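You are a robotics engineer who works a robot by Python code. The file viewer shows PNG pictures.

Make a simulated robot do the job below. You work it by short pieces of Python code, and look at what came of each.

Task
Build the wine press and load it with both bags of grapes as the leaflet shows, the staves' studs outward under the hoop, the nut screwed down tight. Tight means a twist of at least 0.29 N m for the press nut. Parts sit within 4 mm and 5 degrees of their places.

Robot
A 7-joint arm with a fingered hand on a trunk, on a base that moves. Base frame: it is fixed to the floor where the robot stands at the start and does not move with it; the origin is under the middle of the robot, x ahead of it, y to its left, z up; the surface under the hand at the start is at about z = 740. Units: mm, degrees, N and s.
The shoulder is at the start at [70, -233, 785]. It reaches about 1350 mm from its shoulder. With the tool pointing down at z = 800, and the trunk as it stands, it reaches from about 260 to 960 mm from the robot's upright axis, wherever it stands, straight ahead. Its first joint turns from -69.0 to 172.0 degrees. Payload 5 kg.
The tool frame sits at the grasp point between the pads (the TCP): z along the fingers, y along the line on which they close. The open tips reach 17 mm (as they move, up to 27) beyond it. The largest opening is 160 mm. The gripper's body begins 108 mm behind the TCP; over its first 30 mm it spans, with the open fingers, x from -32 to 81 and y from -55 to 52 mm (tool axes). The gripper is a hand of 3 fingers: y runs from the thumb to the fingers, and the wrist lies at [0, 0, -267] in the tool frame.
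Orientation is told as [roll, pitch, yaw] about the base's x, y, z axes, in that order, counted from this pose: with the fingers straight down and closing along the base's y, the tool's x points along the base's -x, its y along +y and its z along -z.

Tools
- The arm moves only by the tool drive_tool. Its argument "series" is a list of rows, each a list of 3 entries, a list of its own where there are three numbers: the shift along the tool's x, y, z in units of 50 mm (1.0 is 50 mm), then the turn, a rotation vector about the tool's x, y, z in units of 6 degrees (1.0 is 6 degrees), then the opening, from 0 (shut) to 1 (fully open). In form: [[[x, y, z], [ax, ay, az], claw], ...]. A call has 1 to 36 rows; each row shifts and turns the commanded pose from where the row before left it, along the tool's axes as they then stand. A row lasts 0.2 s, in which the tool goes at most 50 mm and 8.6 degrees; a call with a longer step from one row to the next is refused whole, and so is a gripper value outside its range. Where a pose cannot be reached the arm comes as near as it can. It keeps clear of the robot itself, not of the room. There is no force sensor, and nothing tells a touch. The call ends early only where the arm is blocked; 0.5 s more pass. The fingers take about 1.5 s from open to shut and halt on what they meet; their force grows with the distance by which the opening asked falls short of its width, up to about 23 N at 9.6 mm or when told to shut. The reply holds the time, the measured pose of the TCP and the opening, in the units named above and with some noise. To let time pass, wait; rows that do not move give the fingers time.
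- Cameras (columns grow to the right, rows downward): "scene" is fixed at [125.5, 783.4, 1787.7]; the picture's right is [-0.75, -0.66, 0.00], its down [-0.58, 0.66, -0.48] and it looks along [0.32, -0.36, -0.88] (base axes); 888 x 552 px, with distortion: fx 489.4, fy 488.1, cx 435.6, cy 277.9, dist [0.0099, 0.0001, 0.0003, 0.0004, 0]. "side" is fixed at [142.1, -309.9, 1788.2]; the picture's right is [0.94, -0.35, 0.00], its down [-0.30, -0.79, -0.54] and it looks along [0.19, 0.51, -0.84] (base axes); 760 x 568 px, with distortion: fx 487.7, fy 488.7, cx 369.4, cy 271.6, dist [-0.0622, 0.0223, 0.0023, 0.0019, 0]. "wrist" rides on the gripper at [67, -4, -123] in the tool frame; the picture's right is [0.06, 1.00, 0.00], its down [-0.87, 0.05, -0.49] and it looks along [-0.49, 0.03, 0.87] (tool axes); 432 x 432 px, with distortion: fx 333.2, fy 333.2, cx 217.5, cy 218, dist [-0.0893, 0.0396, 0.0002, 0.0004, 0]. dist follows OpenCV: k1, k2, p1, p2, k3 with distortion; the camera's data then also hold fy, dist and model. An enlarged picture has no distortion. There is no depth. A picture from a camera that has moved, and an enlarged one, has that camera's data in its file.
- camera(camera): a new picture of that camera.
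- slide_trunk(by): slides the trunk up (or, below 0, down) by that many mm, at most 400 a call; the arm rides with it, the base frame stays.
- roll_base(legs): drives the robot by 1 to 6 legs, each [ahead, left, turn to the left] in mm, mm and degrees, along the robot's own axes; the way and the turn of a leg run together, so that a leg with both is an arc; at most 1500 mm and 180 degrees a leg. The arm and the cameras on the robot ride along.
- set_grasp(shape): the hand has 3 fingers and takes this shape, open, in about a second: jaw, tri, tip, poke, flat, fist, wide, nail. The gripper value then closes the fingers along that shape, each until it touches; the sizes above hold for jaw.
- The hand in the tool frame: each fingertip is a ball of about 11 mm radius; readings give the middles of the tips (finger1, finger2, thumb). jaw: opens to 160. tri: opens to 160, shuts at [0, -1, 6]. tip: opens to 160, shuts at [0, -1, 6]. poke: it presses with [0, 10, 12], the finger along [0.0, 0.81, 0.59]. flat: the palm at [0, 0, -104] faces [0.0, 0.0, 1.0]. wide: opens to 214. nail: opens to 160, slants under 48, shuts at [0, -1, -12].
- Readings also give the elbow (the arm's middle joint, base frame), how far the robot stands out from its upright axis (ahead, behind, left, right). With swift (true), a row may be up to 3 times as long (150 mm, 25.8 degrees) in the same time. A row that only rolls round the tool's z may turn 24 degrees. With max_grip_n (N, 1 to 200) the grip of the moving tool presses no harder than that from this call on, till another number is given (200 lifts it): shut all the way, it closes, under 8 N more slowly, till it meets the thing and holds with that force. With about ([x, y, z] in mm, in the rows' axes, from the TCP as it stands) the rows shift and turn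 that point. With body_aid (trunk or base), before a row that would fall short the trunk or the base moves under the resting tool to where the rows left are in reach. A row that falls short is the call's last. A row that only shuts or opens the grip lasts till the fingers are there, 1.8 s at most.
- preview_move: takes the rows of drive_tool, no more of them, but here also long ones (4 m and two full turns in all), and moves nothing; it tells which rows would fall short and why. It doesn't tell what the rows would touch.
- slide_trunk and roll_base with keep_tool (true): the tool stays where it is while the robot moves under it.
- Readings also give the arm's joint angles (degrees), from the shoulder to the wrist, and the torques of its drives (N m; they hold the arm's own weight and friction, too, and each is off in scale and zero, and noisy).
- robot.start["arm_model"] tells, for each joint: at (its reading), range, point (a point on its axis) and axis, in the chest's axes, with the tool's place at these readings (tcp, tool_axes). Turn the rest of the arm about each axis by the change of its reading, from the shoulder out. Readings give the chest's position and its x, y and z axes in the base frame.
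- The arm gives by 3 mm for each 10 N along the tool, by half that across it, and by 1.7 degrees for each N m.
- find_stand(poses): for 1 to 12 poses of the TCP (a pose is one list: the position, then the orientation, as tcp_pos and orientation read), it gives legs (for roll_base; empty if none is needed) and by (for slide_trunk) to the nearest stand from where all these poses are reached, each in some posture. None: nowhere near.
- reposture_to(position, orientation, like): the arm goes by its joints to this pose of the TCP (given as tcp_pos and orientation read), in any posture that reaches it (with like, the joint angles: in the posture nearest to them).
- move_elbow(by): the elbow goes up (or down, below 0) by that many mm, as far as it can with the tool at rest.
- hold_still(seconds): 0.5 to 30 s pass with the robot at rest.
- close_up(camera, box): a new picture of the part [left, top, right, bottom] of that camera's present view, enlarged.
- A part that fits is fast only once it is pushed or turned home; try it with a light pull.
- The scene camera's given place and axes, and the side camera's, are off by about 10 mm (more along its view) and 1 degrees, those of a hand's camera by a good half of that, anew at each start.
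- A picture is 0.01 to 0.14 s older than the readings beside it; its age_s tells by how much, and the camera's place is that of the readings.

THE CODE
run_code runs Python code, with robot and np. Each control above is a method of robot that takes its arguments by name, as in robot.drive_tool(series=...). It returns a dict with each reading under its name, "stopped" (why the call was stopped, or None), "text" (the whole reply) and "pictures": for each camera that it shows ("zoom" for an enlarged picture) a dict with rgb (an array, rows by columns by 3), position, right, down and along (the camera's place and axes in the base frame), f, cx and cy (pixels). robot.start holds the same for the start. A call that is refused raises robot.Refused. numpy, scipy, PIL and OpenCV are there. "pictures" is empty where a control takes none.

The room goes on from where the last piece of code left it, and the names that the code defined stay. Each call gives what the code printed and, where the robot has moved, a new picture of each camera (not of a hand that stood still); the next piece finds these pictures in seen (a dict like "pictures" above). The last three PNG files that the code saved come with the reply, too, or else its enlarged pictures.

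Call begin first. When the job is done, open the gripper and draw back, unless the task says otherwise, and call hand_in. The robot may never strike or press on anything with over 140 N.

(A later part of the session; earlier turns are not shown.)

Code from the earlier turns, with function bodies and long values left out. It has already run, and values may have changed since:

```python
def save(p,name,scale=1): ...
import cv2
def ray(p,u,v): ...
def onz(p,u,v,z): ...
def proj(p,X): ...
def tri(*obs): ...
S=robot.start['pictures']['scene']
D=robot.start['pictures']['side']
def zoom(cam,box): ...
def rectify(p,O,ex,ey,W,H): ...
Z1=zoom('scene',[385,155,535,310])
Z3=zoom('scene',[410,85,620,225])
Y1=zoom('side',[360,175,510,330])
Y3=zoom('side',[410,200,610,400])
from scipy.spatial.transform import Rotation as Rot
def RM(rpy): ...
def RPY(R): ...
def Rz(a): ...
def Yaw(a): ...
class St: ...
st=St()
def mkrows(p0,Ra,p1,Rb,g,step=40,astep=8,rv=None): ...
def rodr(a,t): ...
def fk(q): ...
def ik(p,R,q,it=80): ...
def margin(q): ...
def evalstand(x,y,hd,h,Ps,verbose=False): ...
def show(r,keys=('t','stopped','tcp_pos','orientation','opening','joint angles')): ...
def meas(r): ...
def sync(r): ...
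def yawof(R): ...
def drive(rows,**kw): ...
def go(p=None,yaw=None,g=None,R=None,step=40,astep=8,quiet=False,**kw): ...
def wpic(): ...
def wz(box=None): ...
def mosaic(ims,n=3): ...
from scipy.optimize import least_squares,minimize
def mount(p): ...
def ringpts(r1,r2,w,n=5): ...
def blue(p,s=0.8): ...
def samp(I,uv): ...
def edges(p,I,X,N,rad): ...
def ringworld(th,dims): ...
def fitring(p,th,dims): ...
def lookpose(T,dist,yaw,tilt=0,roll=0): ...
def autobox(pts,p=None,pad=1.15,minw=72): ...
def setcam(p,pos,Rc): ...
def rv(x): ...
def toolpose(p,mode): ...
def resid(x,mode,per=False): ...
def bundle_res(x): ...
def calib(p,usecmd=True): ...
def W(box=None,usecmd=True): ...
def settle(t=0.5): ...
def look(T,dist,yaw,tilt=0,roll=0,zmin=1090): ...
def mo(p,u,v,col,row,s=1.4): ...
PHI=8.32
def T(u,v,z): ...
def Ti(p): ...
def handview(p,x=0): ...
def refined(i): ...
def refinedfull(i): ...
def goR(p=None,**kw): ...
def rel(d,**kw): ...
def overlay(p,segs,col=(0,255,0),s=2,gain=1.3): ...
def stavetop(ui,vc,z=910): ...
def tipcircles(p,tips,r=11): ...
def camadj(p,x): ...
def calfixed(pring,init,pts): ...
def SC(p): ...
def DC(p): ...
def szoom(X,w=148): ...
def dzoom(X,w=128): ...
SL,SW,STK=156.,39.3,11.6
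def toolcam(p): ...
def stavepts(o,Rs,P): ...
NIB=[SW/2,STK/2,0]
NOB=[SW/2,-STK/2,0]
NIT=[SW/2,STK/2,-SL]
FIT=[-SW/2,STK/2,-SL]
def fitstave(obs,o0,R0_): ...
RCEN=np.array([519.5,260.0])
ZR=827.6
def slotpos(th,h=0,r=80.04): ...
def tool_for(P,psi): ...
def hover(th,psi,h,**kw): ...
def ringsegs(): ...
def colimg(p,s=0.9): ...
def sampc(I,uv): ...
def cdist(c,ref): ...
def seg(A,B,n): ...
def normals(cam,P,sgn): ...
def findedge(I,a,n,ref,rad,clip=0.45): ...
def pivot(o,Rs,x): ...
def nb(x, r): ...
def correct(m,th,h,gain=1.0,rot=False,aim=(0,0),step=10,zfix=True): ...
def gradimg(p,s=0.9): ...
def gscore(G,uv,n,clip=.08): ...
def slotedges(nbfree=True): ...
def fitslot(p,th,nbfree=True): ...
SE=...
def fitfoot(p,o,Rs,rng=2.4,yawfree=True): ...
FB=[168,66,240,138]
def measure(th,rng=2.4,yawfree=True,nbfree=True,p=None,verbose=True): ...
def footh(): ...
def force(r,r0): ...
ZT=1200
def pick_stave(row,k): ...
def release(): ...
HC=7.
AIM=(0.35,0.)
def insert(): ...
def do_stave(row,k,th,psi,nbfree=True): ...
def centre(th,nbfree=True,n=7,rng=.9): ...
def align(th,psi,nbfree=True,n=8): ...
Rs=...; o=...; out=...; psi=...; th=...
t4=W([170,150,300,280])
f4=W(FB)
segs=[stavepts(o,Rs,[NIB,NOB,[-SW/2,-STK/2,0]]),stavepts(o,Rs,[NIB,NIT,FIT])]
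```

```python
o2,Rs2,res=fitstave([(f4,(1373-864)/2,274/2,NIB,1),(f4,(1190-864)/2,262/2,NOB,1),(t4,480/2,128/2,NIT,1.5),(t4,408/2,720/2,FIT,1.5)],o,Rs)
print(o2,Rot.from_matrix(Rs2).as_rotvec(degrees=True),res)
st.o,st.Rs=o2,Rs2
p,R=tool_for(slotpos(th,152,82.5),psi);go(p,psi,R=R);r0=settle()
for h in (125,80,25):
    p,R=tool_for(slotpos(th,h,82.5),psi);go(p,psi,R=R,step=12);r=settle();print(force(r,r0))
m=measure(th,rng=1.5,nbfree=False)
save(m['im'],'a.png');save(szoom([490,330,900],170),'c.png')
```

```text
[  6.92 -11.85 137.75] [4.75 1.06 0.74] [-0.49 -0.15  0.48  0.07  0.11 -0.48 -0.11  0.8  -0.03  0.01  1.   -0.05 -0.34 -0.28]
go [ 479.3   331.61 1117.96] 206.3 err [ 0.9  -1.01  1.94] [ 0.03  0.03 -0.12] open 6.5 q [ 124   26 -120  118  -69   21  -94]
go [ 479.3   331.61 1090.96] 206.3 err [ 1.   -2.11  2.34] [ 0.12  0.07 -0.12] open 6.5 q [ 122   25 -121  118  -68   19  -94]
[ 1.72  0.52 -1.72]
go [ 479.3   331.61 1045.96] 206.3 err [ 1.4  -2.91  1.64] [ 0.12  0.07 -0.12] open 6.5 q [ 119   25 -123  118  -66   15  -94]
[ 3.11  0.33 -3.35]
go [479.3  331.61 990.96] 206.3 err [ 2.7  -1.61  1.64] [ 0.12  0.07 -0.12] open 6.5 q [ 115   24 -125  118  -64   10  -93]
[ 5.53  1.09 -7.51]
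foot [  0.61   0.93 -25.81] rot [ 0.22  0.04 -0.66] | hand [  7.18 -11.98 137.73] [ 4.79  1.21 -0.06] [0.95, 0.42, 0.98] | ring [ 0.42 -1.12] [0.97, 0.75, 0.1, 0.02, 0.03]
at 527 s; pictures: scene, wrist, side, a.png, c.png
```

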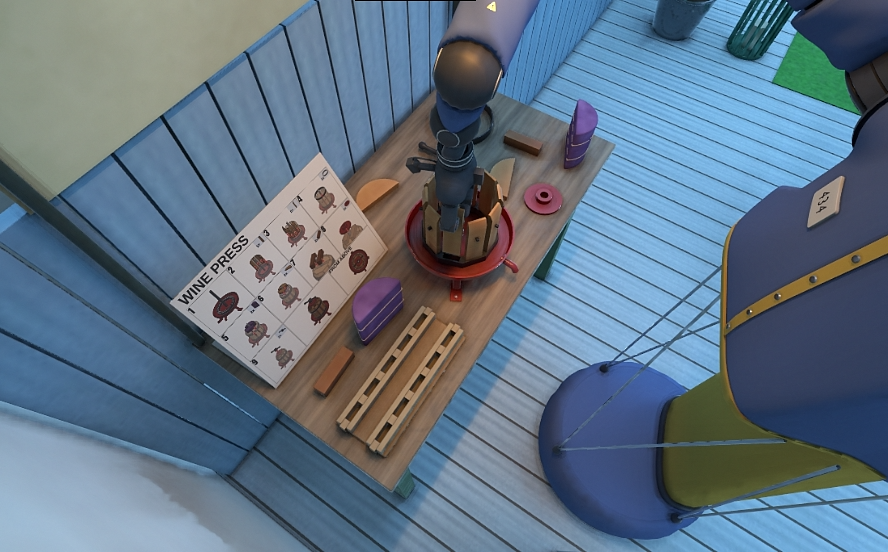

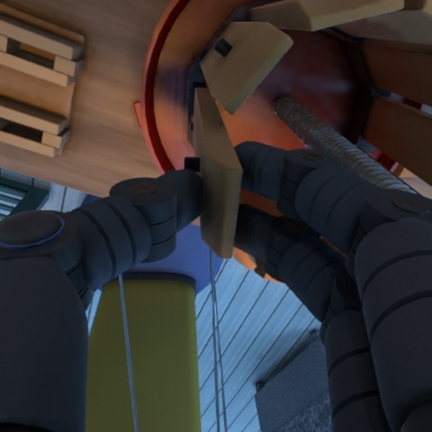

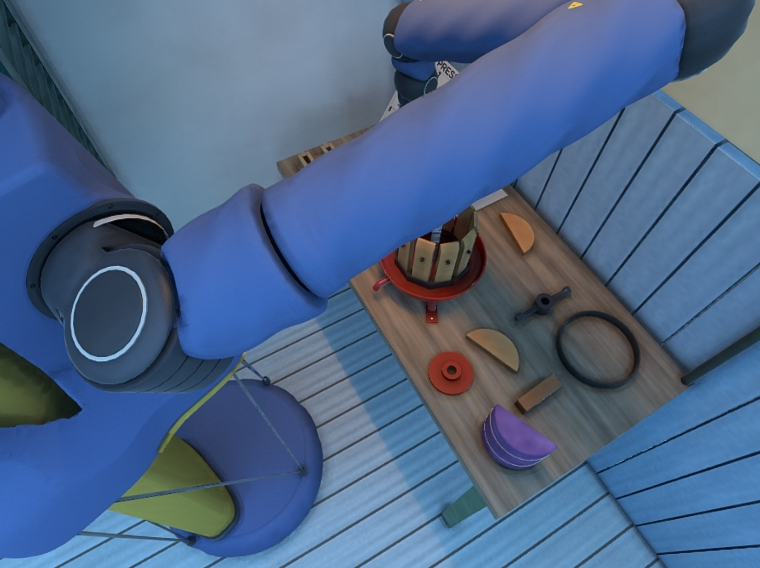

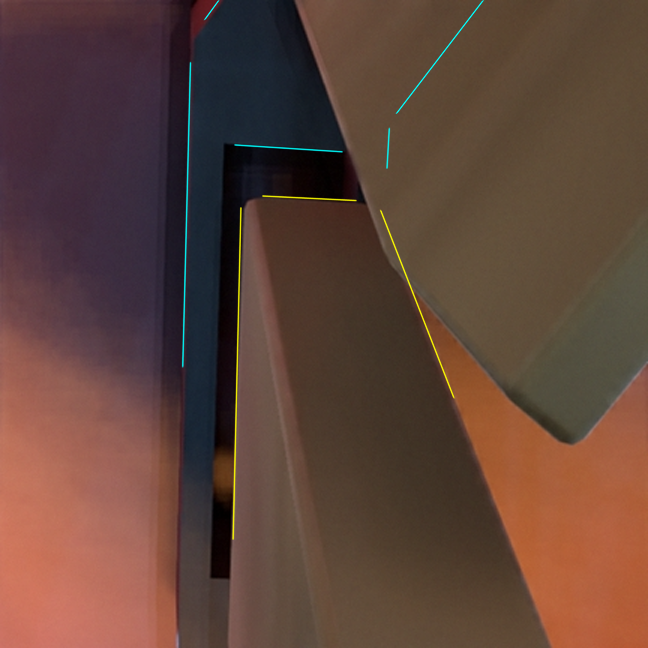

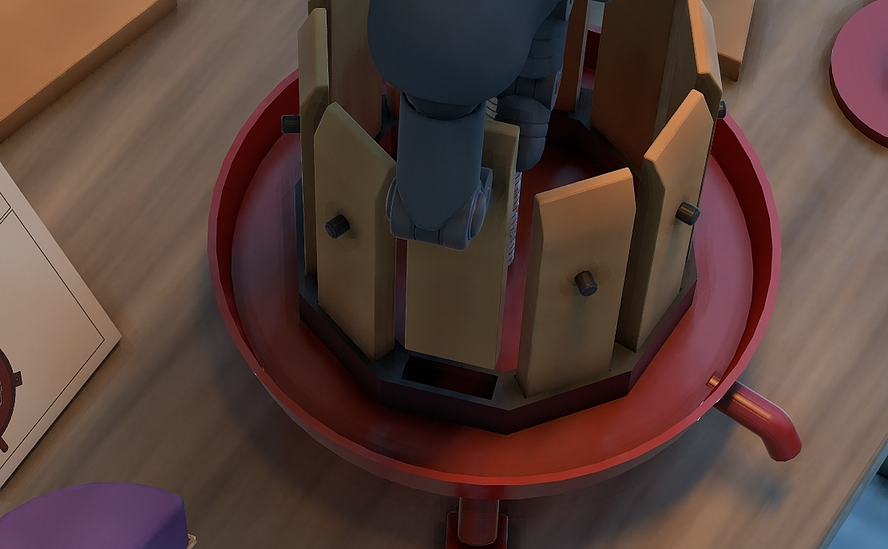

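```python
SE0=list(SE)
SE[1]=(seg([SW/2,STK/2,-58],[SW/2,STK/2,-95],20),(1,0),1.)
m=measure(th,rng=.9,nbfree=False);st.o,st.Rs=m['o'],m['Rs']
correct(m,th,HC,rot=True,gain=.6,aim=AIM)
m=centre(th,False,8);save(m['im'],'a.png')
ok=m['ok'] and insert();print(ok)
save(szoom([490,330,900],170),'c.png')
```

```text
foot [  0.58   0.93 -25.81] rot [ 0.22  0.03 -0.81] | hand [  7.15 -11.99 137.73] [ 4.8   1.2  -0.21] [0.96, 0.89, 0.96] | ring [ 0.42 -1.12] [0.98, 0.74, 0.1, 0.02, 0.04]
  foot [ 1.88  0.63 -8.18] yaw -0.1 q 0.79 0.42
  foot [-0.28  0.78 -8.34] yaw -0.1 q 0.79 0.38
  foot [ 1.93 -2.35 -8.27] yaw 0.1 q 0.79 0.39
  foot [-2.15  2.2  -9.12] yaw 0.1 q 0.77 0.38
  foot [ 1.92 -2.07 -8.41] yaw 0.1 q 0.79 0.4
  foot [-2.34  2.28 -8.67] yaw 0.2 q 0.78 0.36
  foot [-0.05 -0.17 -8.29] yaw 0.2 q 0.79 0.4
 h 1.5 F [ 0.37 -0.02 -1.49]; h -2 F [ 0.66 -0.41 -1.05]; h -8 F [ 0.36 -0.22 -1.06]; h -16 F [ 1.21 -0.24 -1.88]; floor at -22.5 [-0.8   0.16  5.77]
True
at 545 s; pictures: scene, wrist, side, a.png, c.png
```

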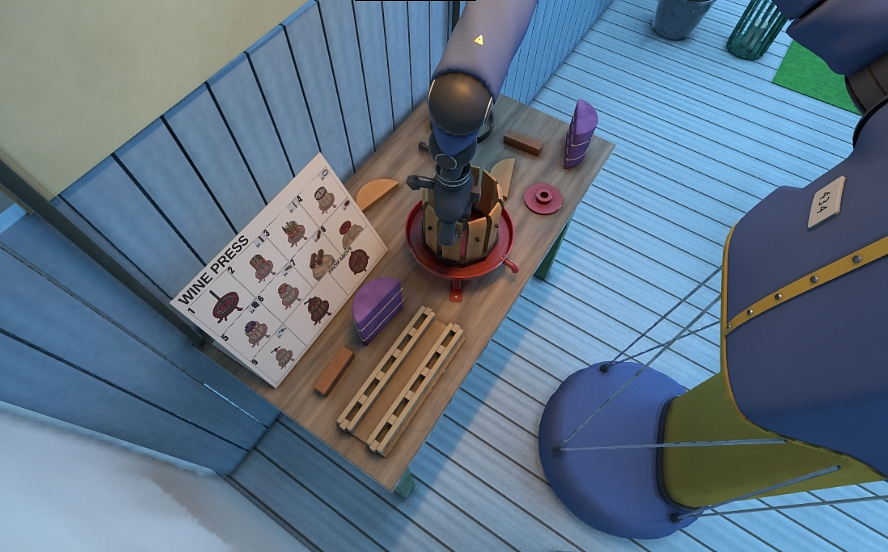

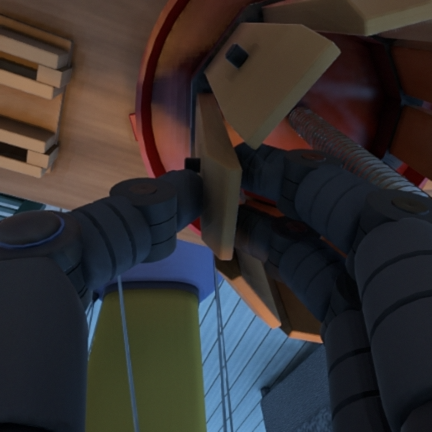

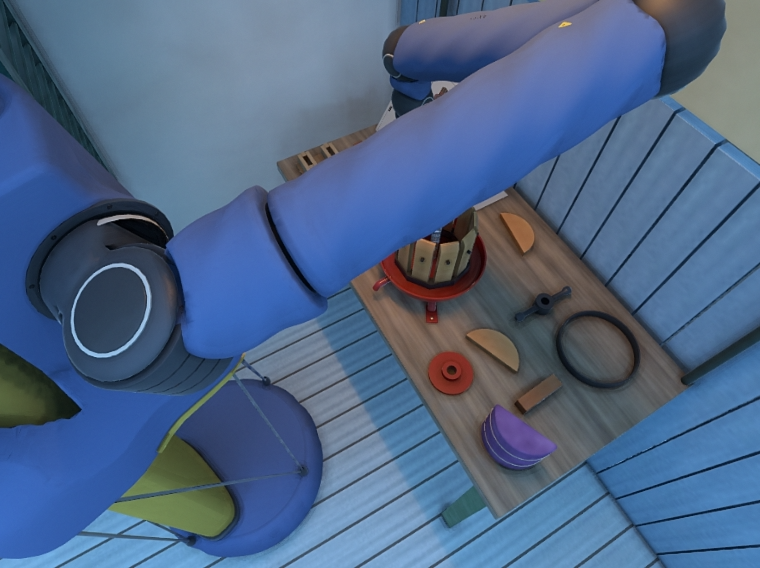

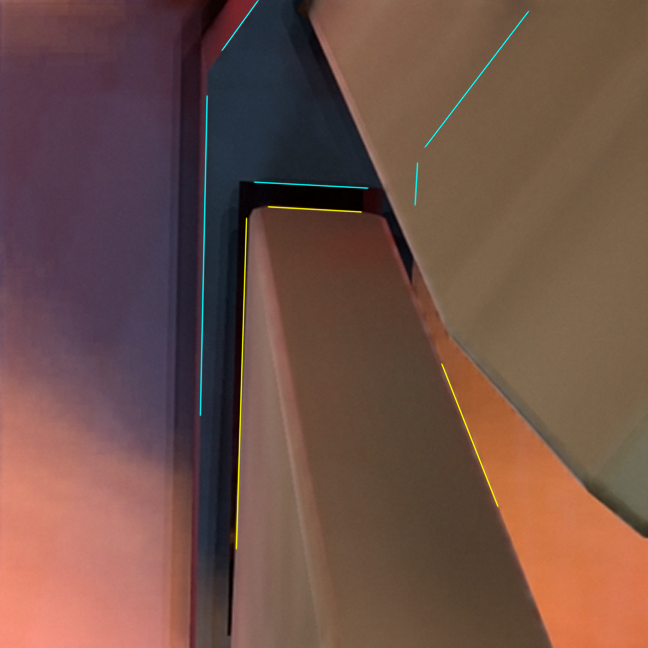

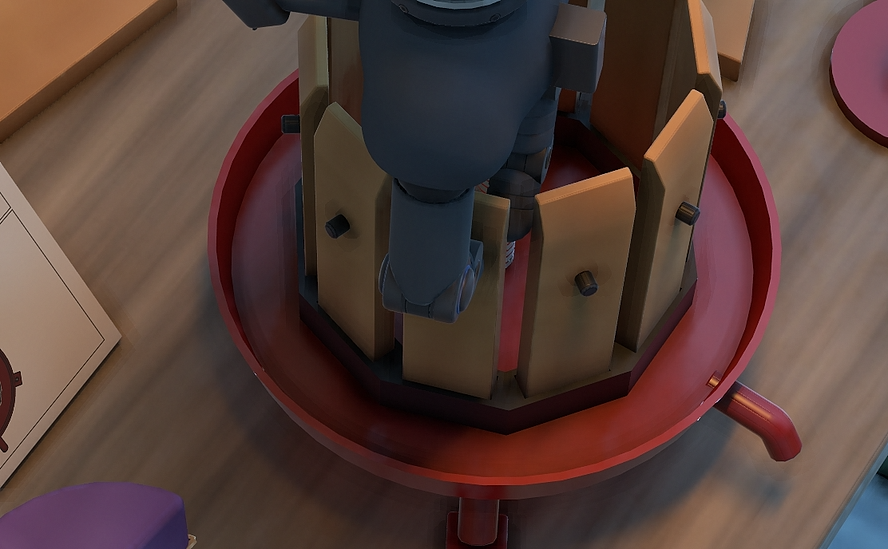

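```python
release()
go([st.p[0],st.p[1],1160],150,g=1.0)
look([*RCEN,964],330,98,29,zmin=1120)
def circ(c,r,z,n=60): return np.array([[c[0]+r*np.cos(a),c[1]+r*np.sin(a),z] for a in np.linspace(0,2*np.pi,n)])
K1=W(autobox(circ(RCEN,100,964),pad=1.05))
def stavetops(z=964):
    return [[Rz(PHI+36*k)@[r,w,0]+[*RCEN,z] for r,w in [(74.2,-19.6),(79.2,-19.6),(79.2,19.6),(74.2,19.6),(74.2,-19.6)]] for k in range(10)]
save(overlay(K1,stavetops(),s=2),'a.png')
Sx,Dx=SC(S),DC(D)
for n,a,b in [('hoop',(SC(Z3),235,130),(Dx,598,347)),('plate hole',(SC(Z3),558,431),(DC(Y3),211,481)),('half1 c',(SC(Z1),227,97),(DC(Y1),703,287)),('half2 c',(SC(Z3),412,438),(DC(Y3),252,383)),('nut',(SC(Z3),168,267),(DC(Y3),478,286))]:
    print(n,tri(a,b))
```

```text
go [ 478.98  333.89 1160.  ] 150 err [ 0.82 -0.79  1.8 ] [ 0.19  0.12 -0.4 ] open 160.1 q [ 124   30 -114  119  -71   22  -38]
go [ 525.88  258.77 1155.54] 98 err [ 1.32 -2.07  0.06] [-0.23  0.23 -0.35] open 160.1 q [ 133   11 -137  111  -76   34    4]
hoop (array([794.06, -78.01, 758.13]), [0.5, 0.5])
plate hole (array([450.29,  -7.34, 760.98]), [0.1, 0.1])
half1 c (array([767.16, 214.88, 755.66]), [1.2, 1.2])
half2 c (array([521.54,  59.22, 755.69]), [0.6, 0.6])
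nut (array([735.36,  65.97, 772.22]), [0.1, 0.1])
at 554 s; pictures: scene, wrist, side, a.png
```

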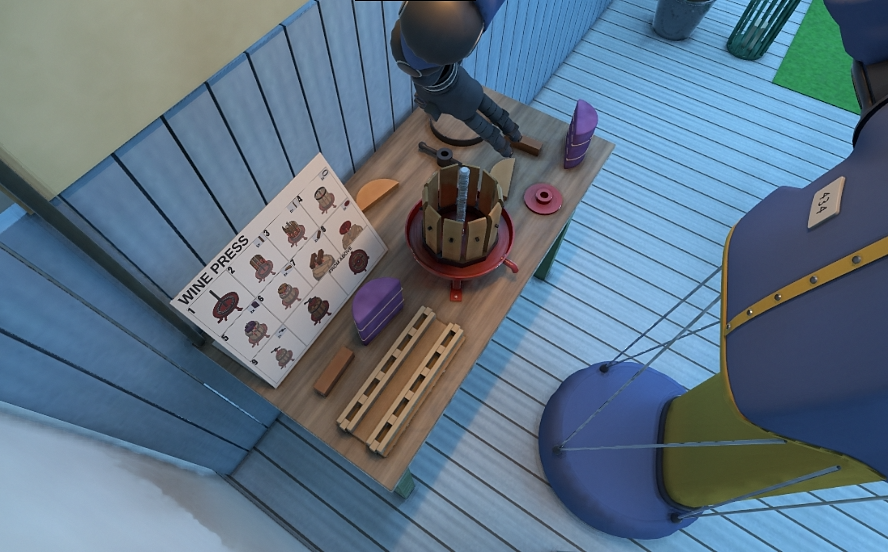

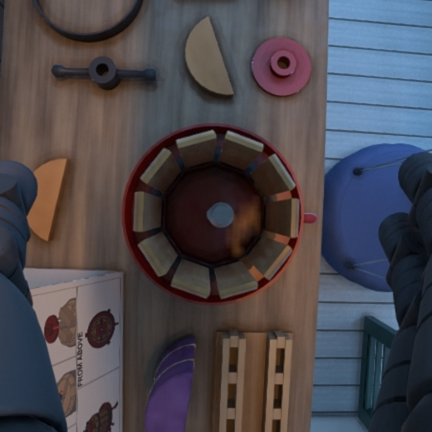

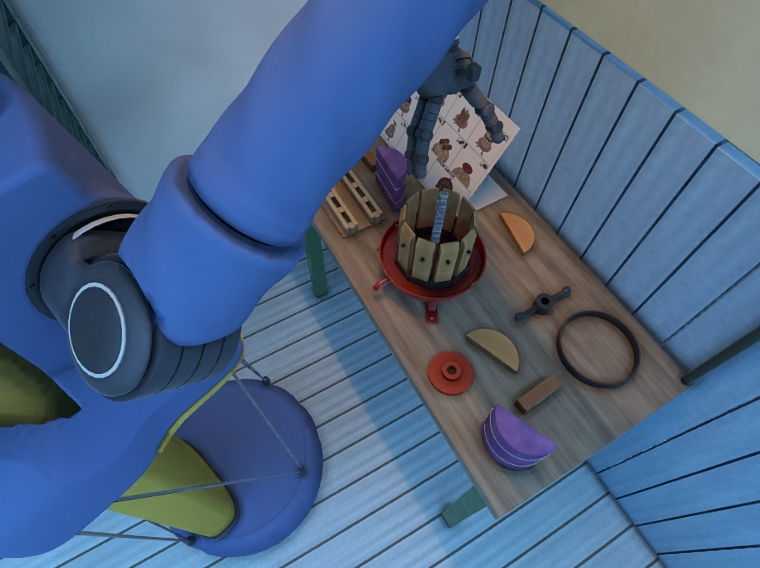

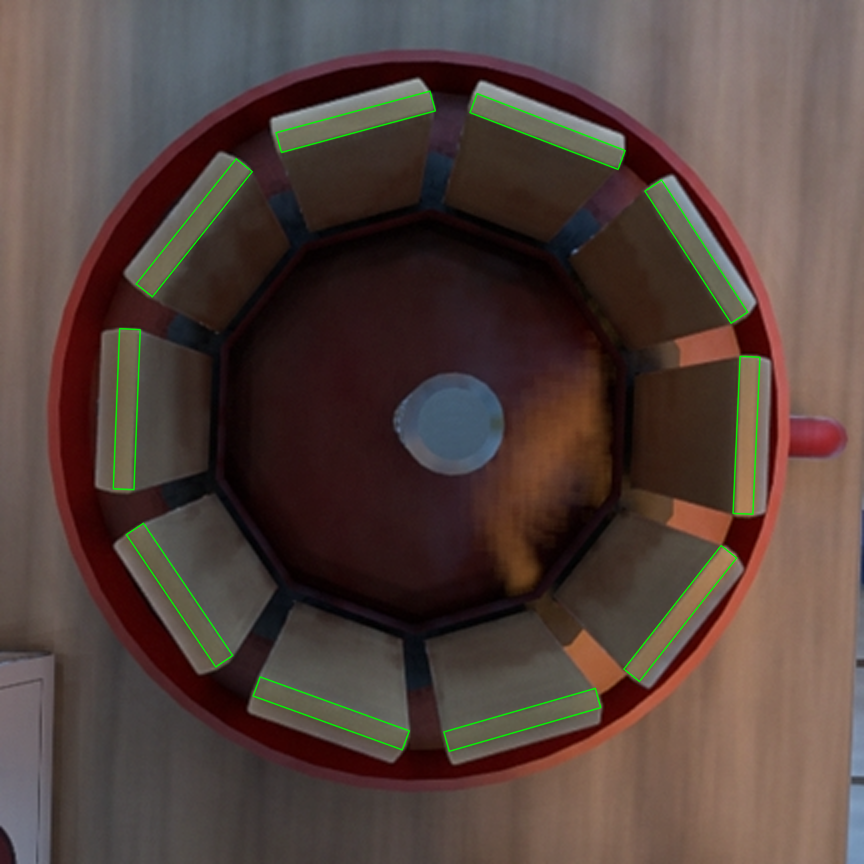

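```python
go([600,100,1160],PHI)
look([794,-78,755],330,PHI,15,zmin=900);P1=W();P1z=W(autobox(circ([794,-78],96,760),pad=1.05))
look([735,66,760],330,PHI,15,zmin=900);P2=W();P2z=W(autobox(circ([735,66],80,760),pad=1.05))
save(mosaic([overlay(P1z,[circ([794,-78],92,762)]),overlay(P2z,[circ([735.4,66],20,772)])],2),'a.png')
save(szoom([794,-78,755],100),'b.png');save(szoom([735,66,760],80),'c.png')
```

```text
go [ 600.  100. 1160.] 8.3 err [ 4.4 -3.5  1.8] [-0.1  -0.01 -0.32] open 160.1 q [ 138   50 -135  118  -72   23   77]
go [747.01 -91.09 940.34] 8.3 err [ 2.49 -3.81  2.86] [ 0.1   0.01 -0.25] open 160.1 q [ 113   54 -138   83  -74   26   40]
go [688.01  52.91 945.34] 8.3 err [ 5.49 -2.61  3.56] [-0.    0.   -0.22] open 160.1 q [ 110   48 -131   92  -72   25   56]
at 562 s; pictures: scene, wrist, side, a.png, b.png, c.png
```

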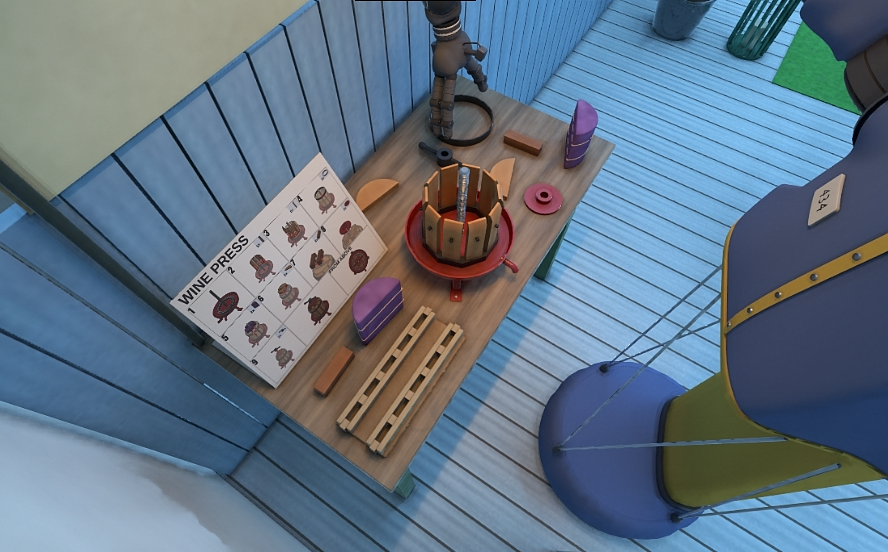

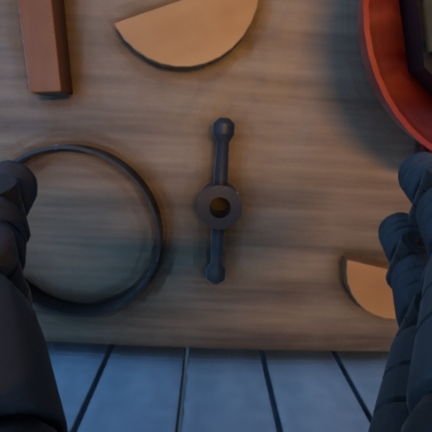

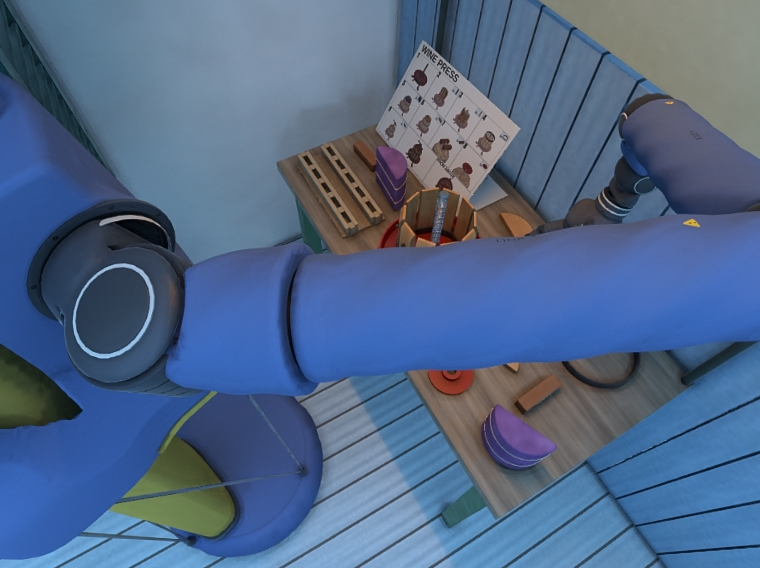

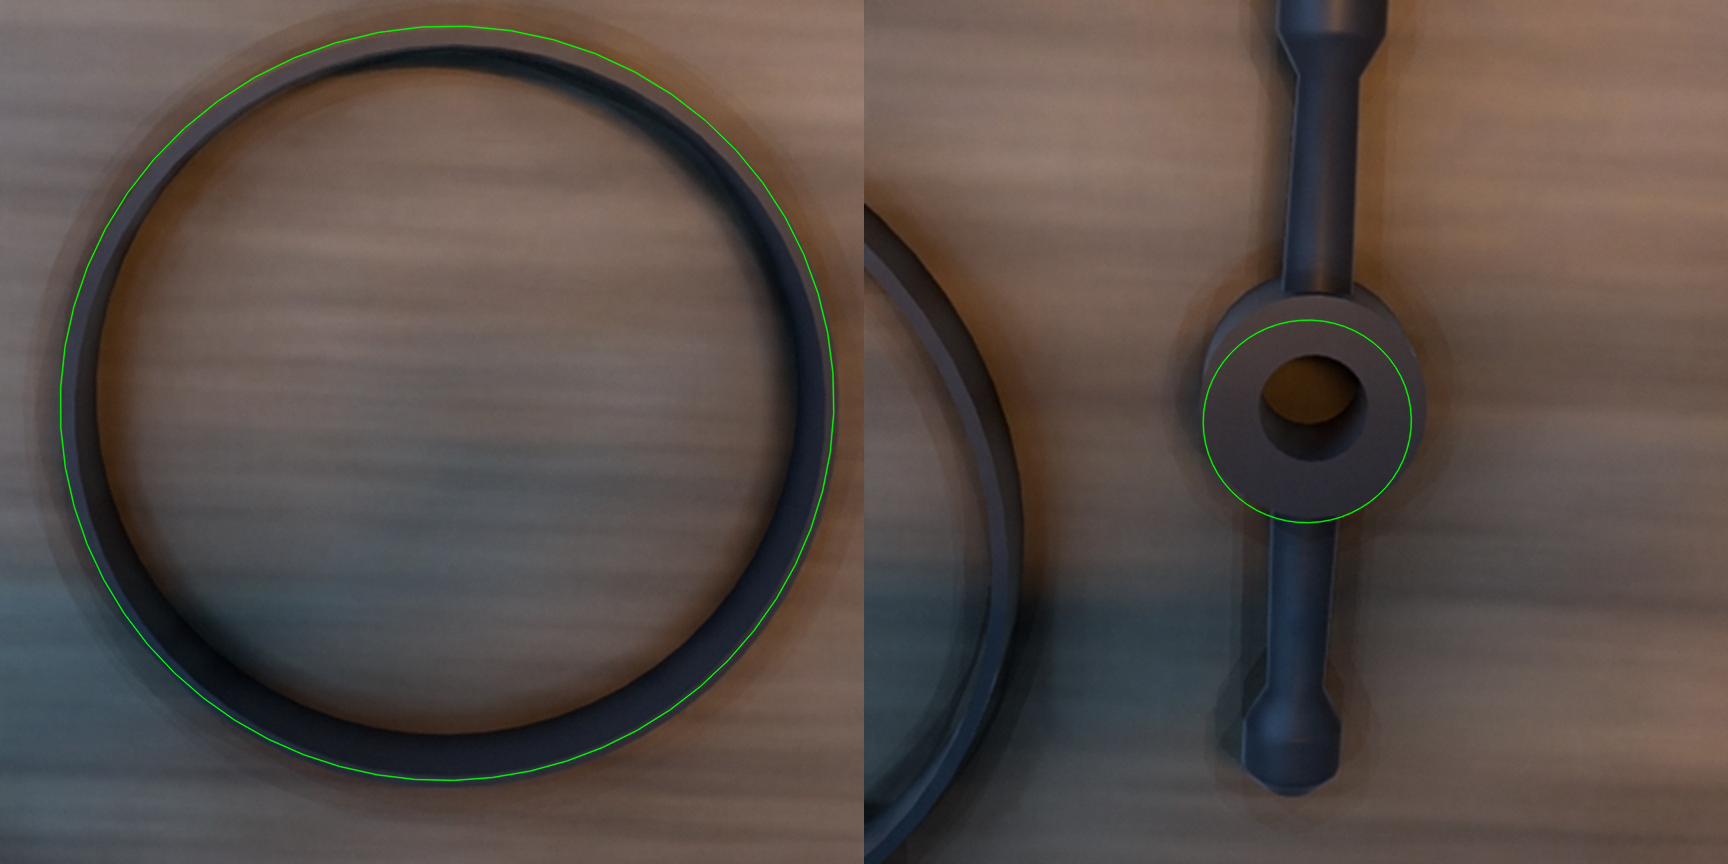

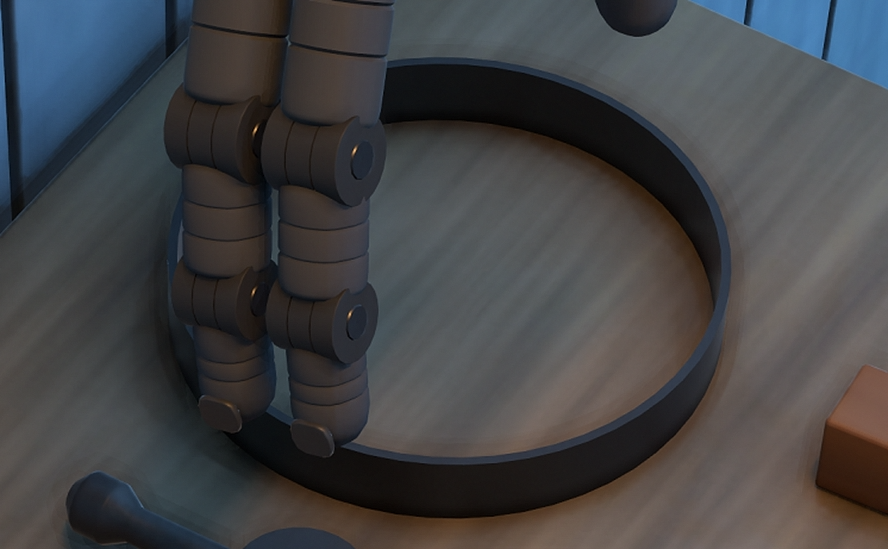

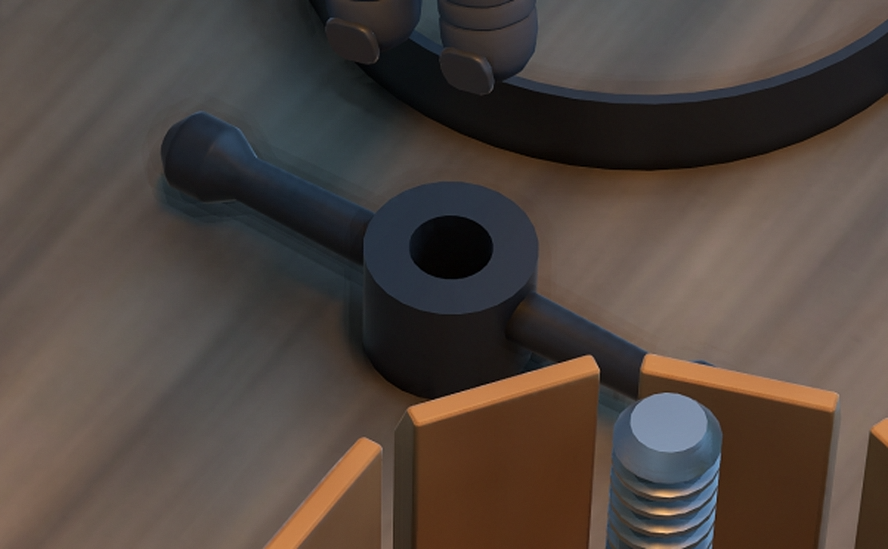

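```python
HSz=szoom([794,-78,755],100)
def fitcirc(obs,x0,build):
    def f(x):
        out=[]
        for p,u,v,key in obs:
            c,r,z=build(x,key);out.append((np.linalg.norm(onz(p,u,v,z)[:2]-c)-r))
        return np.array(out)
    s=least_squares(f,x0);return s.x,s.fun
def m2(p,u,v,col=0): return (p,(u+.5)/2-.5-432*col,(v+.5)/2-.5)
obs=[(*m2(P1z,u,v),'ot') for u,v in [(62,410),(835,400),(450,787),(180,685),(720,682)]]+[(*m2(P1z,u,v),'it') for u,v in [(75,410),(824,400)]]+[(*m2(P1z,u,v),'ib') for u,v in [(450,734),(97,400),(798,390),(450,68)]]
obs+=[(HSz,450,463,'ot'),(HSz,450,517,'ob'),(HSz,731,270,'ot'),(HSz,440,57,'ot'),(HSz,440,120,'ib'),(HSz,450,456,'it'),(HSz,440,64,'it')]
x,res=fitcirc(obs,[795,-77,90.5,87.5,763,740],lambda x,k:(x[:2],x[2] if k[0]=='o' else x[3],x[4] if k[1]=='t' else x[5]));print(x,res)
x,res=fitcirc(obs[:11],[795,-77,90.5,87.5,763],lambda x,k:(x[:2],x[2] if k[0]=='o' else x[3],x[4] if k[1]=='t' else 740));print(x,res)
HOOP=x.copy()
print('nut',[onz(*m2(P2z,u,v,1),772) for u,v in [(1313,407),(1259,407),(1367,407),(1202,407),(1426,407)]],[onz(*m2(P2z,u,v,1),756) for u,v in [(1290,796),(1243,730),(1340,730),(1270,600),(1332,600),(1330,30)]])
print(tri((SC(Z3),168,267),(DC(Y3),478,286),m2(P2z,1313,407,1)))
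```

```text
[795.8  -77.09  92.    88.29 763.86 740.24] [-0.3  -0.56 -0.95 -0.42  0.19  0.39  0.53 -0.36  0.27  0.89 -2.99 -0.18  0.33  1.72  0.18  0.21  0.54  0.52]
[796.49 -76.82  90.98  88.1  764.59] [ 0.73  0.19 -1.06 -0.12  0.26  0.61  0.47 -0.77  0.68  1.08 -2.07]
nut [array([732.18,  66.54, 772.  ]), array([734.17,  56.39, 772.  ]), array([730.2 ,  76.71, 772.  ]), array([736.25,  45.69, 772.  ]), array([728.03,  87.84, 772.  ])] [array([820.41,  79.93, 756.  ]), array([807.29,  67.16, 756.  ]), array([803.46,  87.36, 756.  ]), array([777.65,  67.17, 756.  ]), array([775.22,  79.82, 756.  ]), array([662.97,  56.31, 756.  ])]
(array([733.76,  66.26, 773.26]), [1.0, 1.3, 1.8])
at 562 s; pictures: 828_zoom.png
```

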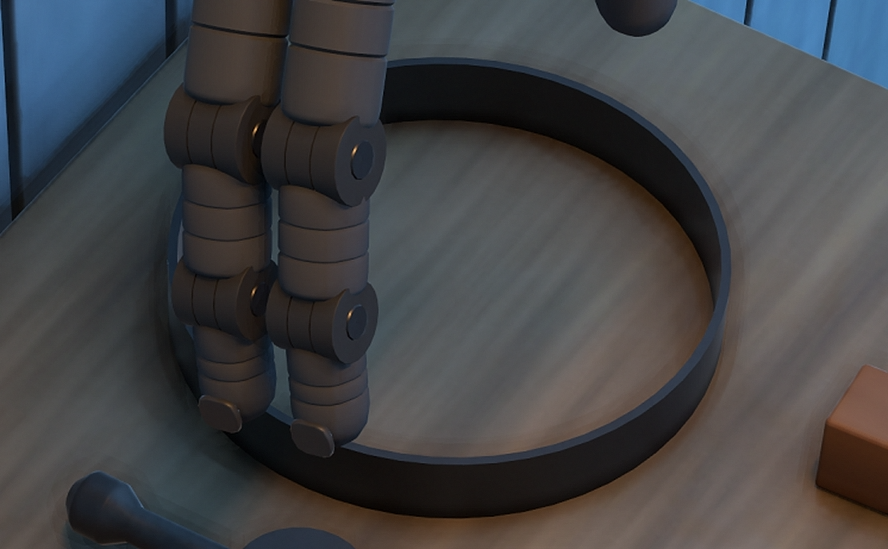

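```python
def gom(p,yaw=None,R=None,n=2,tol=1.0,**kw):
    """go so that the measured TCP is at p"""
    p=np.array(p,float);off=getattr(st,'off',np.zeros(3))
    if R is None and yaw is None: R=st.R
    go(p-off,yaw,R=R,quiet=True,**kw);r=settle()
    for i in range(n):
        e=np.array(r['tcp_pos'])-p
        if np.abs(e).max()<tol: break
        go(st.p-e*.75,R=st.R,quiet=True);r=settle()
    st.off=np.array(r['tcp_pos'])-st.p
    print('at',r['tcp_pos'],r['orientation'],'open',r['opening'],'q',np.round(r['joint angles']).astype(int));return r
gom([796,-77,900],PHI,n=0)
r=robot.set_grasp(shape='wide');st.g=1.0;r=settle();print(r['text'])
for g in (0.92,0.85,1.0):
    r=goR(g=g,quiet=True);r=settle();print(g,r['opening'],r['fingertips'])
```

```text
at [795.1, -80.8, 904.0] [0.0, 0.4, 8.2] open 160.1 q [ 106   60 -127   87  -67    9   43]
t: 565.6
tcp_pos: [795.1, -80.6, 904.1]
orientation: [0.0, 0.4, 8.2]
opening: 214.0
shape: wide
fingertips: [[14.7, 118.0, -10.7], [-14.9, 117.6, -11.8], [0.5, -119.1, -15.1]]
joint angles: [106.1, 59.7, -127.3, 86.7, -67.4, 9.3, 43.0]
joint torques: [38.41, -9.51, 18.39, 1.75, 0.09, 0.35, 0.2]
elbow: [481.9, -328.2, 1430.2]
trunk travel left (down, up): [-753.0, 187.0]
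robot x, y, heading: [-154.0, 146.6, 25.2]
stands out: [825.0, 280.0, 280.0, 803.0]
chest position: [-144.5, 144.2, 1362.8]
chest axes: [[0.9062, 0.4229, -0.0042], [-0.4229, 0.9062, 0.0058], [0.0062, -0.0035, 1.0]]
0.92 195.5 [[14.8, 109.3, -6.3], [-14.6, 109.2, -6.5], [0.1, -111.0, -7.1]]
0.85 181.5 [[15.5, 102.6, 0.4], [-15.6, 102.5, -0.2], [-0.1, -102.4, -1.7]]
1.0 212.9 [[14.9, 117.9, -11.2], [-15.0, 118.3, -10.8], [0.1, -119.2, -15.1]]
at 570 s; pictures: scene, wrist, side
```

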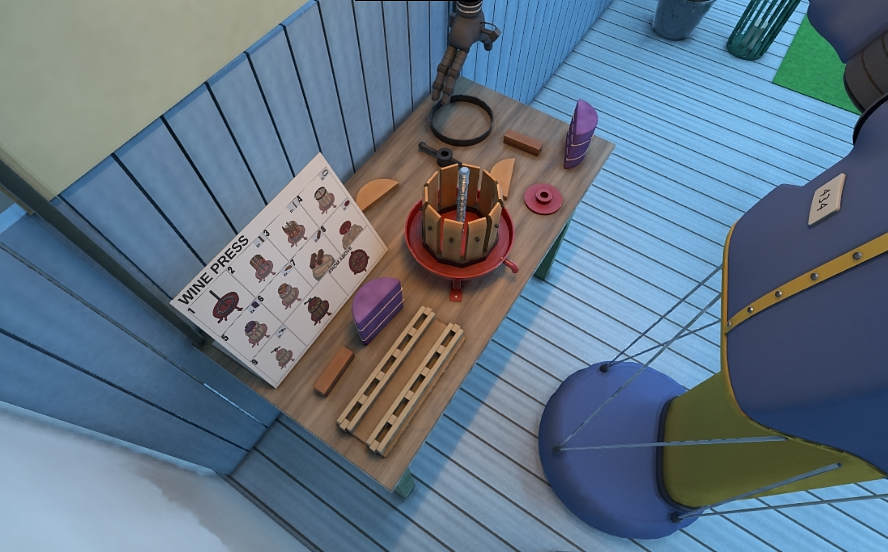

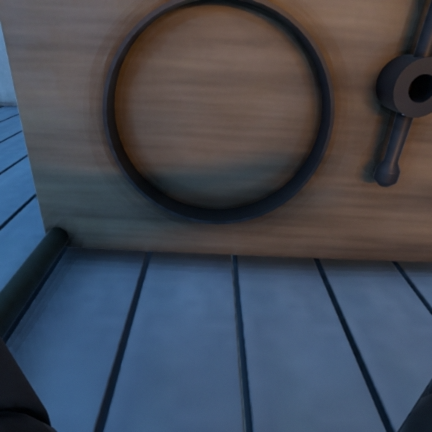

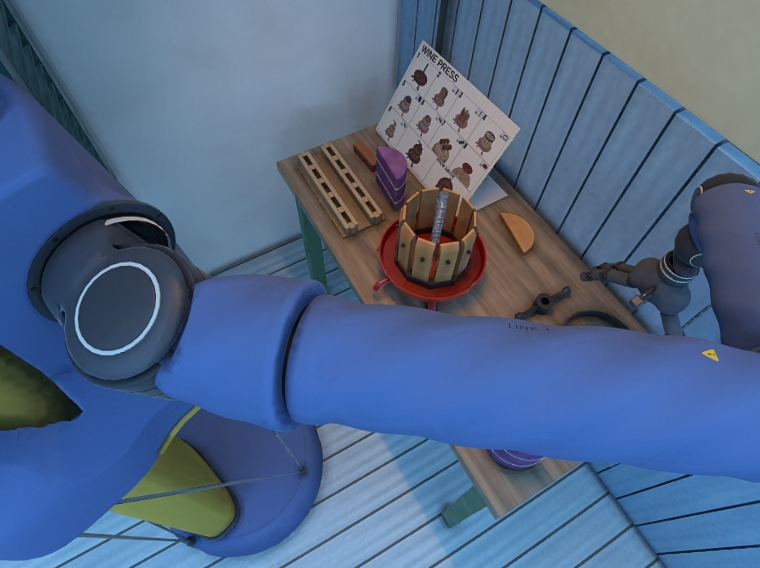

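```python
r0=gom([796,-77,790],PHI,R=Rot.from_euler('y',-0.3,degrees=True).as_matrix()@Yaw(PHI))
goR(g=0.97,quiet=True)
r=gom([796,-77,756],step=10);print(force(r,r0))
r0=r
goR(g=0.6,max_grip_n=20,quiet=True);r=settle();print(r['opening'],r['fingertips'],force(r,r0))
save(szoom([794,-78,790],130),'b.png')
```

```text
at [795.0, -76.4, 789.0] [-0.1, -0.2, 8.2] open 212.9 q [  95   57 -127   82  -58    6   43]
at [795.9, -76.4, 756.8] [-0.1, -0.2, 8.2] open 209.4 q [  92   56 -126   80  -56    6   42]
[ 1.89  0.03 -1.55]
111.8 [[14.7, 63.6, 7.9], [-15.8, 64.6, 8.2], [0.3, -66.2, 6.6]] [-1.76 -0.9   6.42]
at 581 s; pictures: scene, wrist, side, b.png
```

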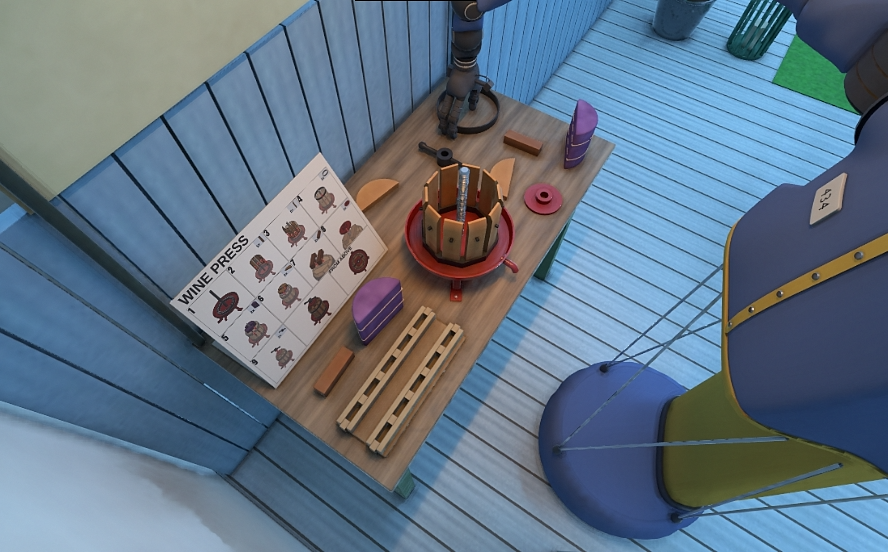

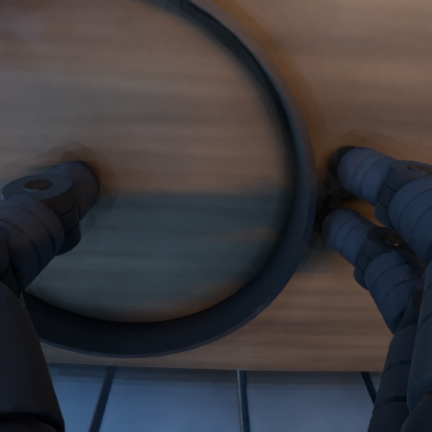

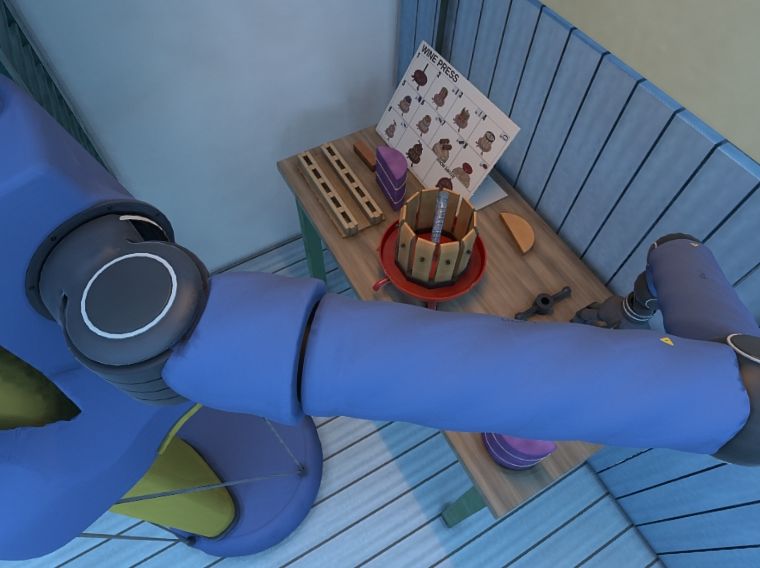

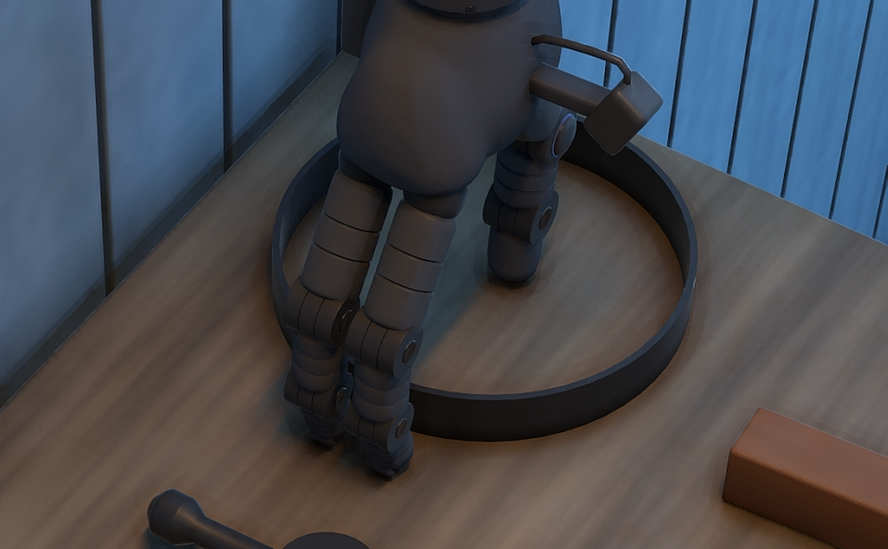

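```python
rel([0,0,40],step=10);rel([0,0,110]);settle()
Q1=W()
go([700,0,1130]);go([450,470,1200],136,R=Yaw(136)@rv([0,-25,0]),g=0.92)
HS2={}
for g in (0.92,0.85):
    go(g=g,R=st.R,quiet=True);settle()
    HS2[g]=szoom(st.p-st.R[:,2]*60,260);HS2[g]['tp'],HS2[g]['tR']=meas(st.last);print(st.last['opening'],st.last['fingertips'])
def handview(p,x=0,Y=140):
    im,m=rectify(p,p['tp']+p['tR']@[x,-Y,-140],p['tR']@[0,2*Y,0],p['tR']@[0,0,180],6*Y,540)
    im=np.clip(im*1.8,0,255).astype(np.uint8)
    for y in range(-Y,Y+1,20): cv2.line(im,((y+Y)*3,0),((y+Y)*3,600),(255,255,0) if y else (255,0,0),1)
    for z in range(-140,41,20): cv2.line(im,(0,(z+140)*3),(6*Y,(z+140)*3),(255,255,0) if z else (255,0,0),1)
    return im
save(mosaic([handview(HS2[0.92]),handview(HS2[0.85])],2),'b.png');save(overlay(Q1,[]),'a.png')
```

```text
go [794.75 -74.1  794.65] 8.3 err [-1.05 -0.7   1.55] [-0.06 -0.01 -0.22] open 130.7 q [  95   58 -125   83  -60    6   43]
go [794.75 -74.1  904.65] 8.3 err [ 1.15 -1.3  -0.05] [ 0.06 -0.1  -0.22] open 130.7 q [ 104   60 -123   87  -69    7   43]
go [ 700.    0. 1130.] 8.3 err [2.5 0.7 5.6] [ 0.21 -0.07 -0.12] open 130.7 q [ 130   58 -130  104  -80   18   57]
go [ 450.  470. 1200.] 136 err [-0.2 -0.3  4.5] [-0.13  0.26  0.03] open 196.0 q [ 122   29 -114  109  -49   35  -21]
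196.0 [[15.1, 108.9, -5.7], [-15.7, 108.9, -5.6], [-0.1, -111.3, -7.6]]
181.8 [[15.6, 101.6, 0.0], [-15.6, 100.6, -1.3], [0.2, -103.3, -2.5]]
at 593 s; pictures: scene, wrist, side, b.png, a.png
```

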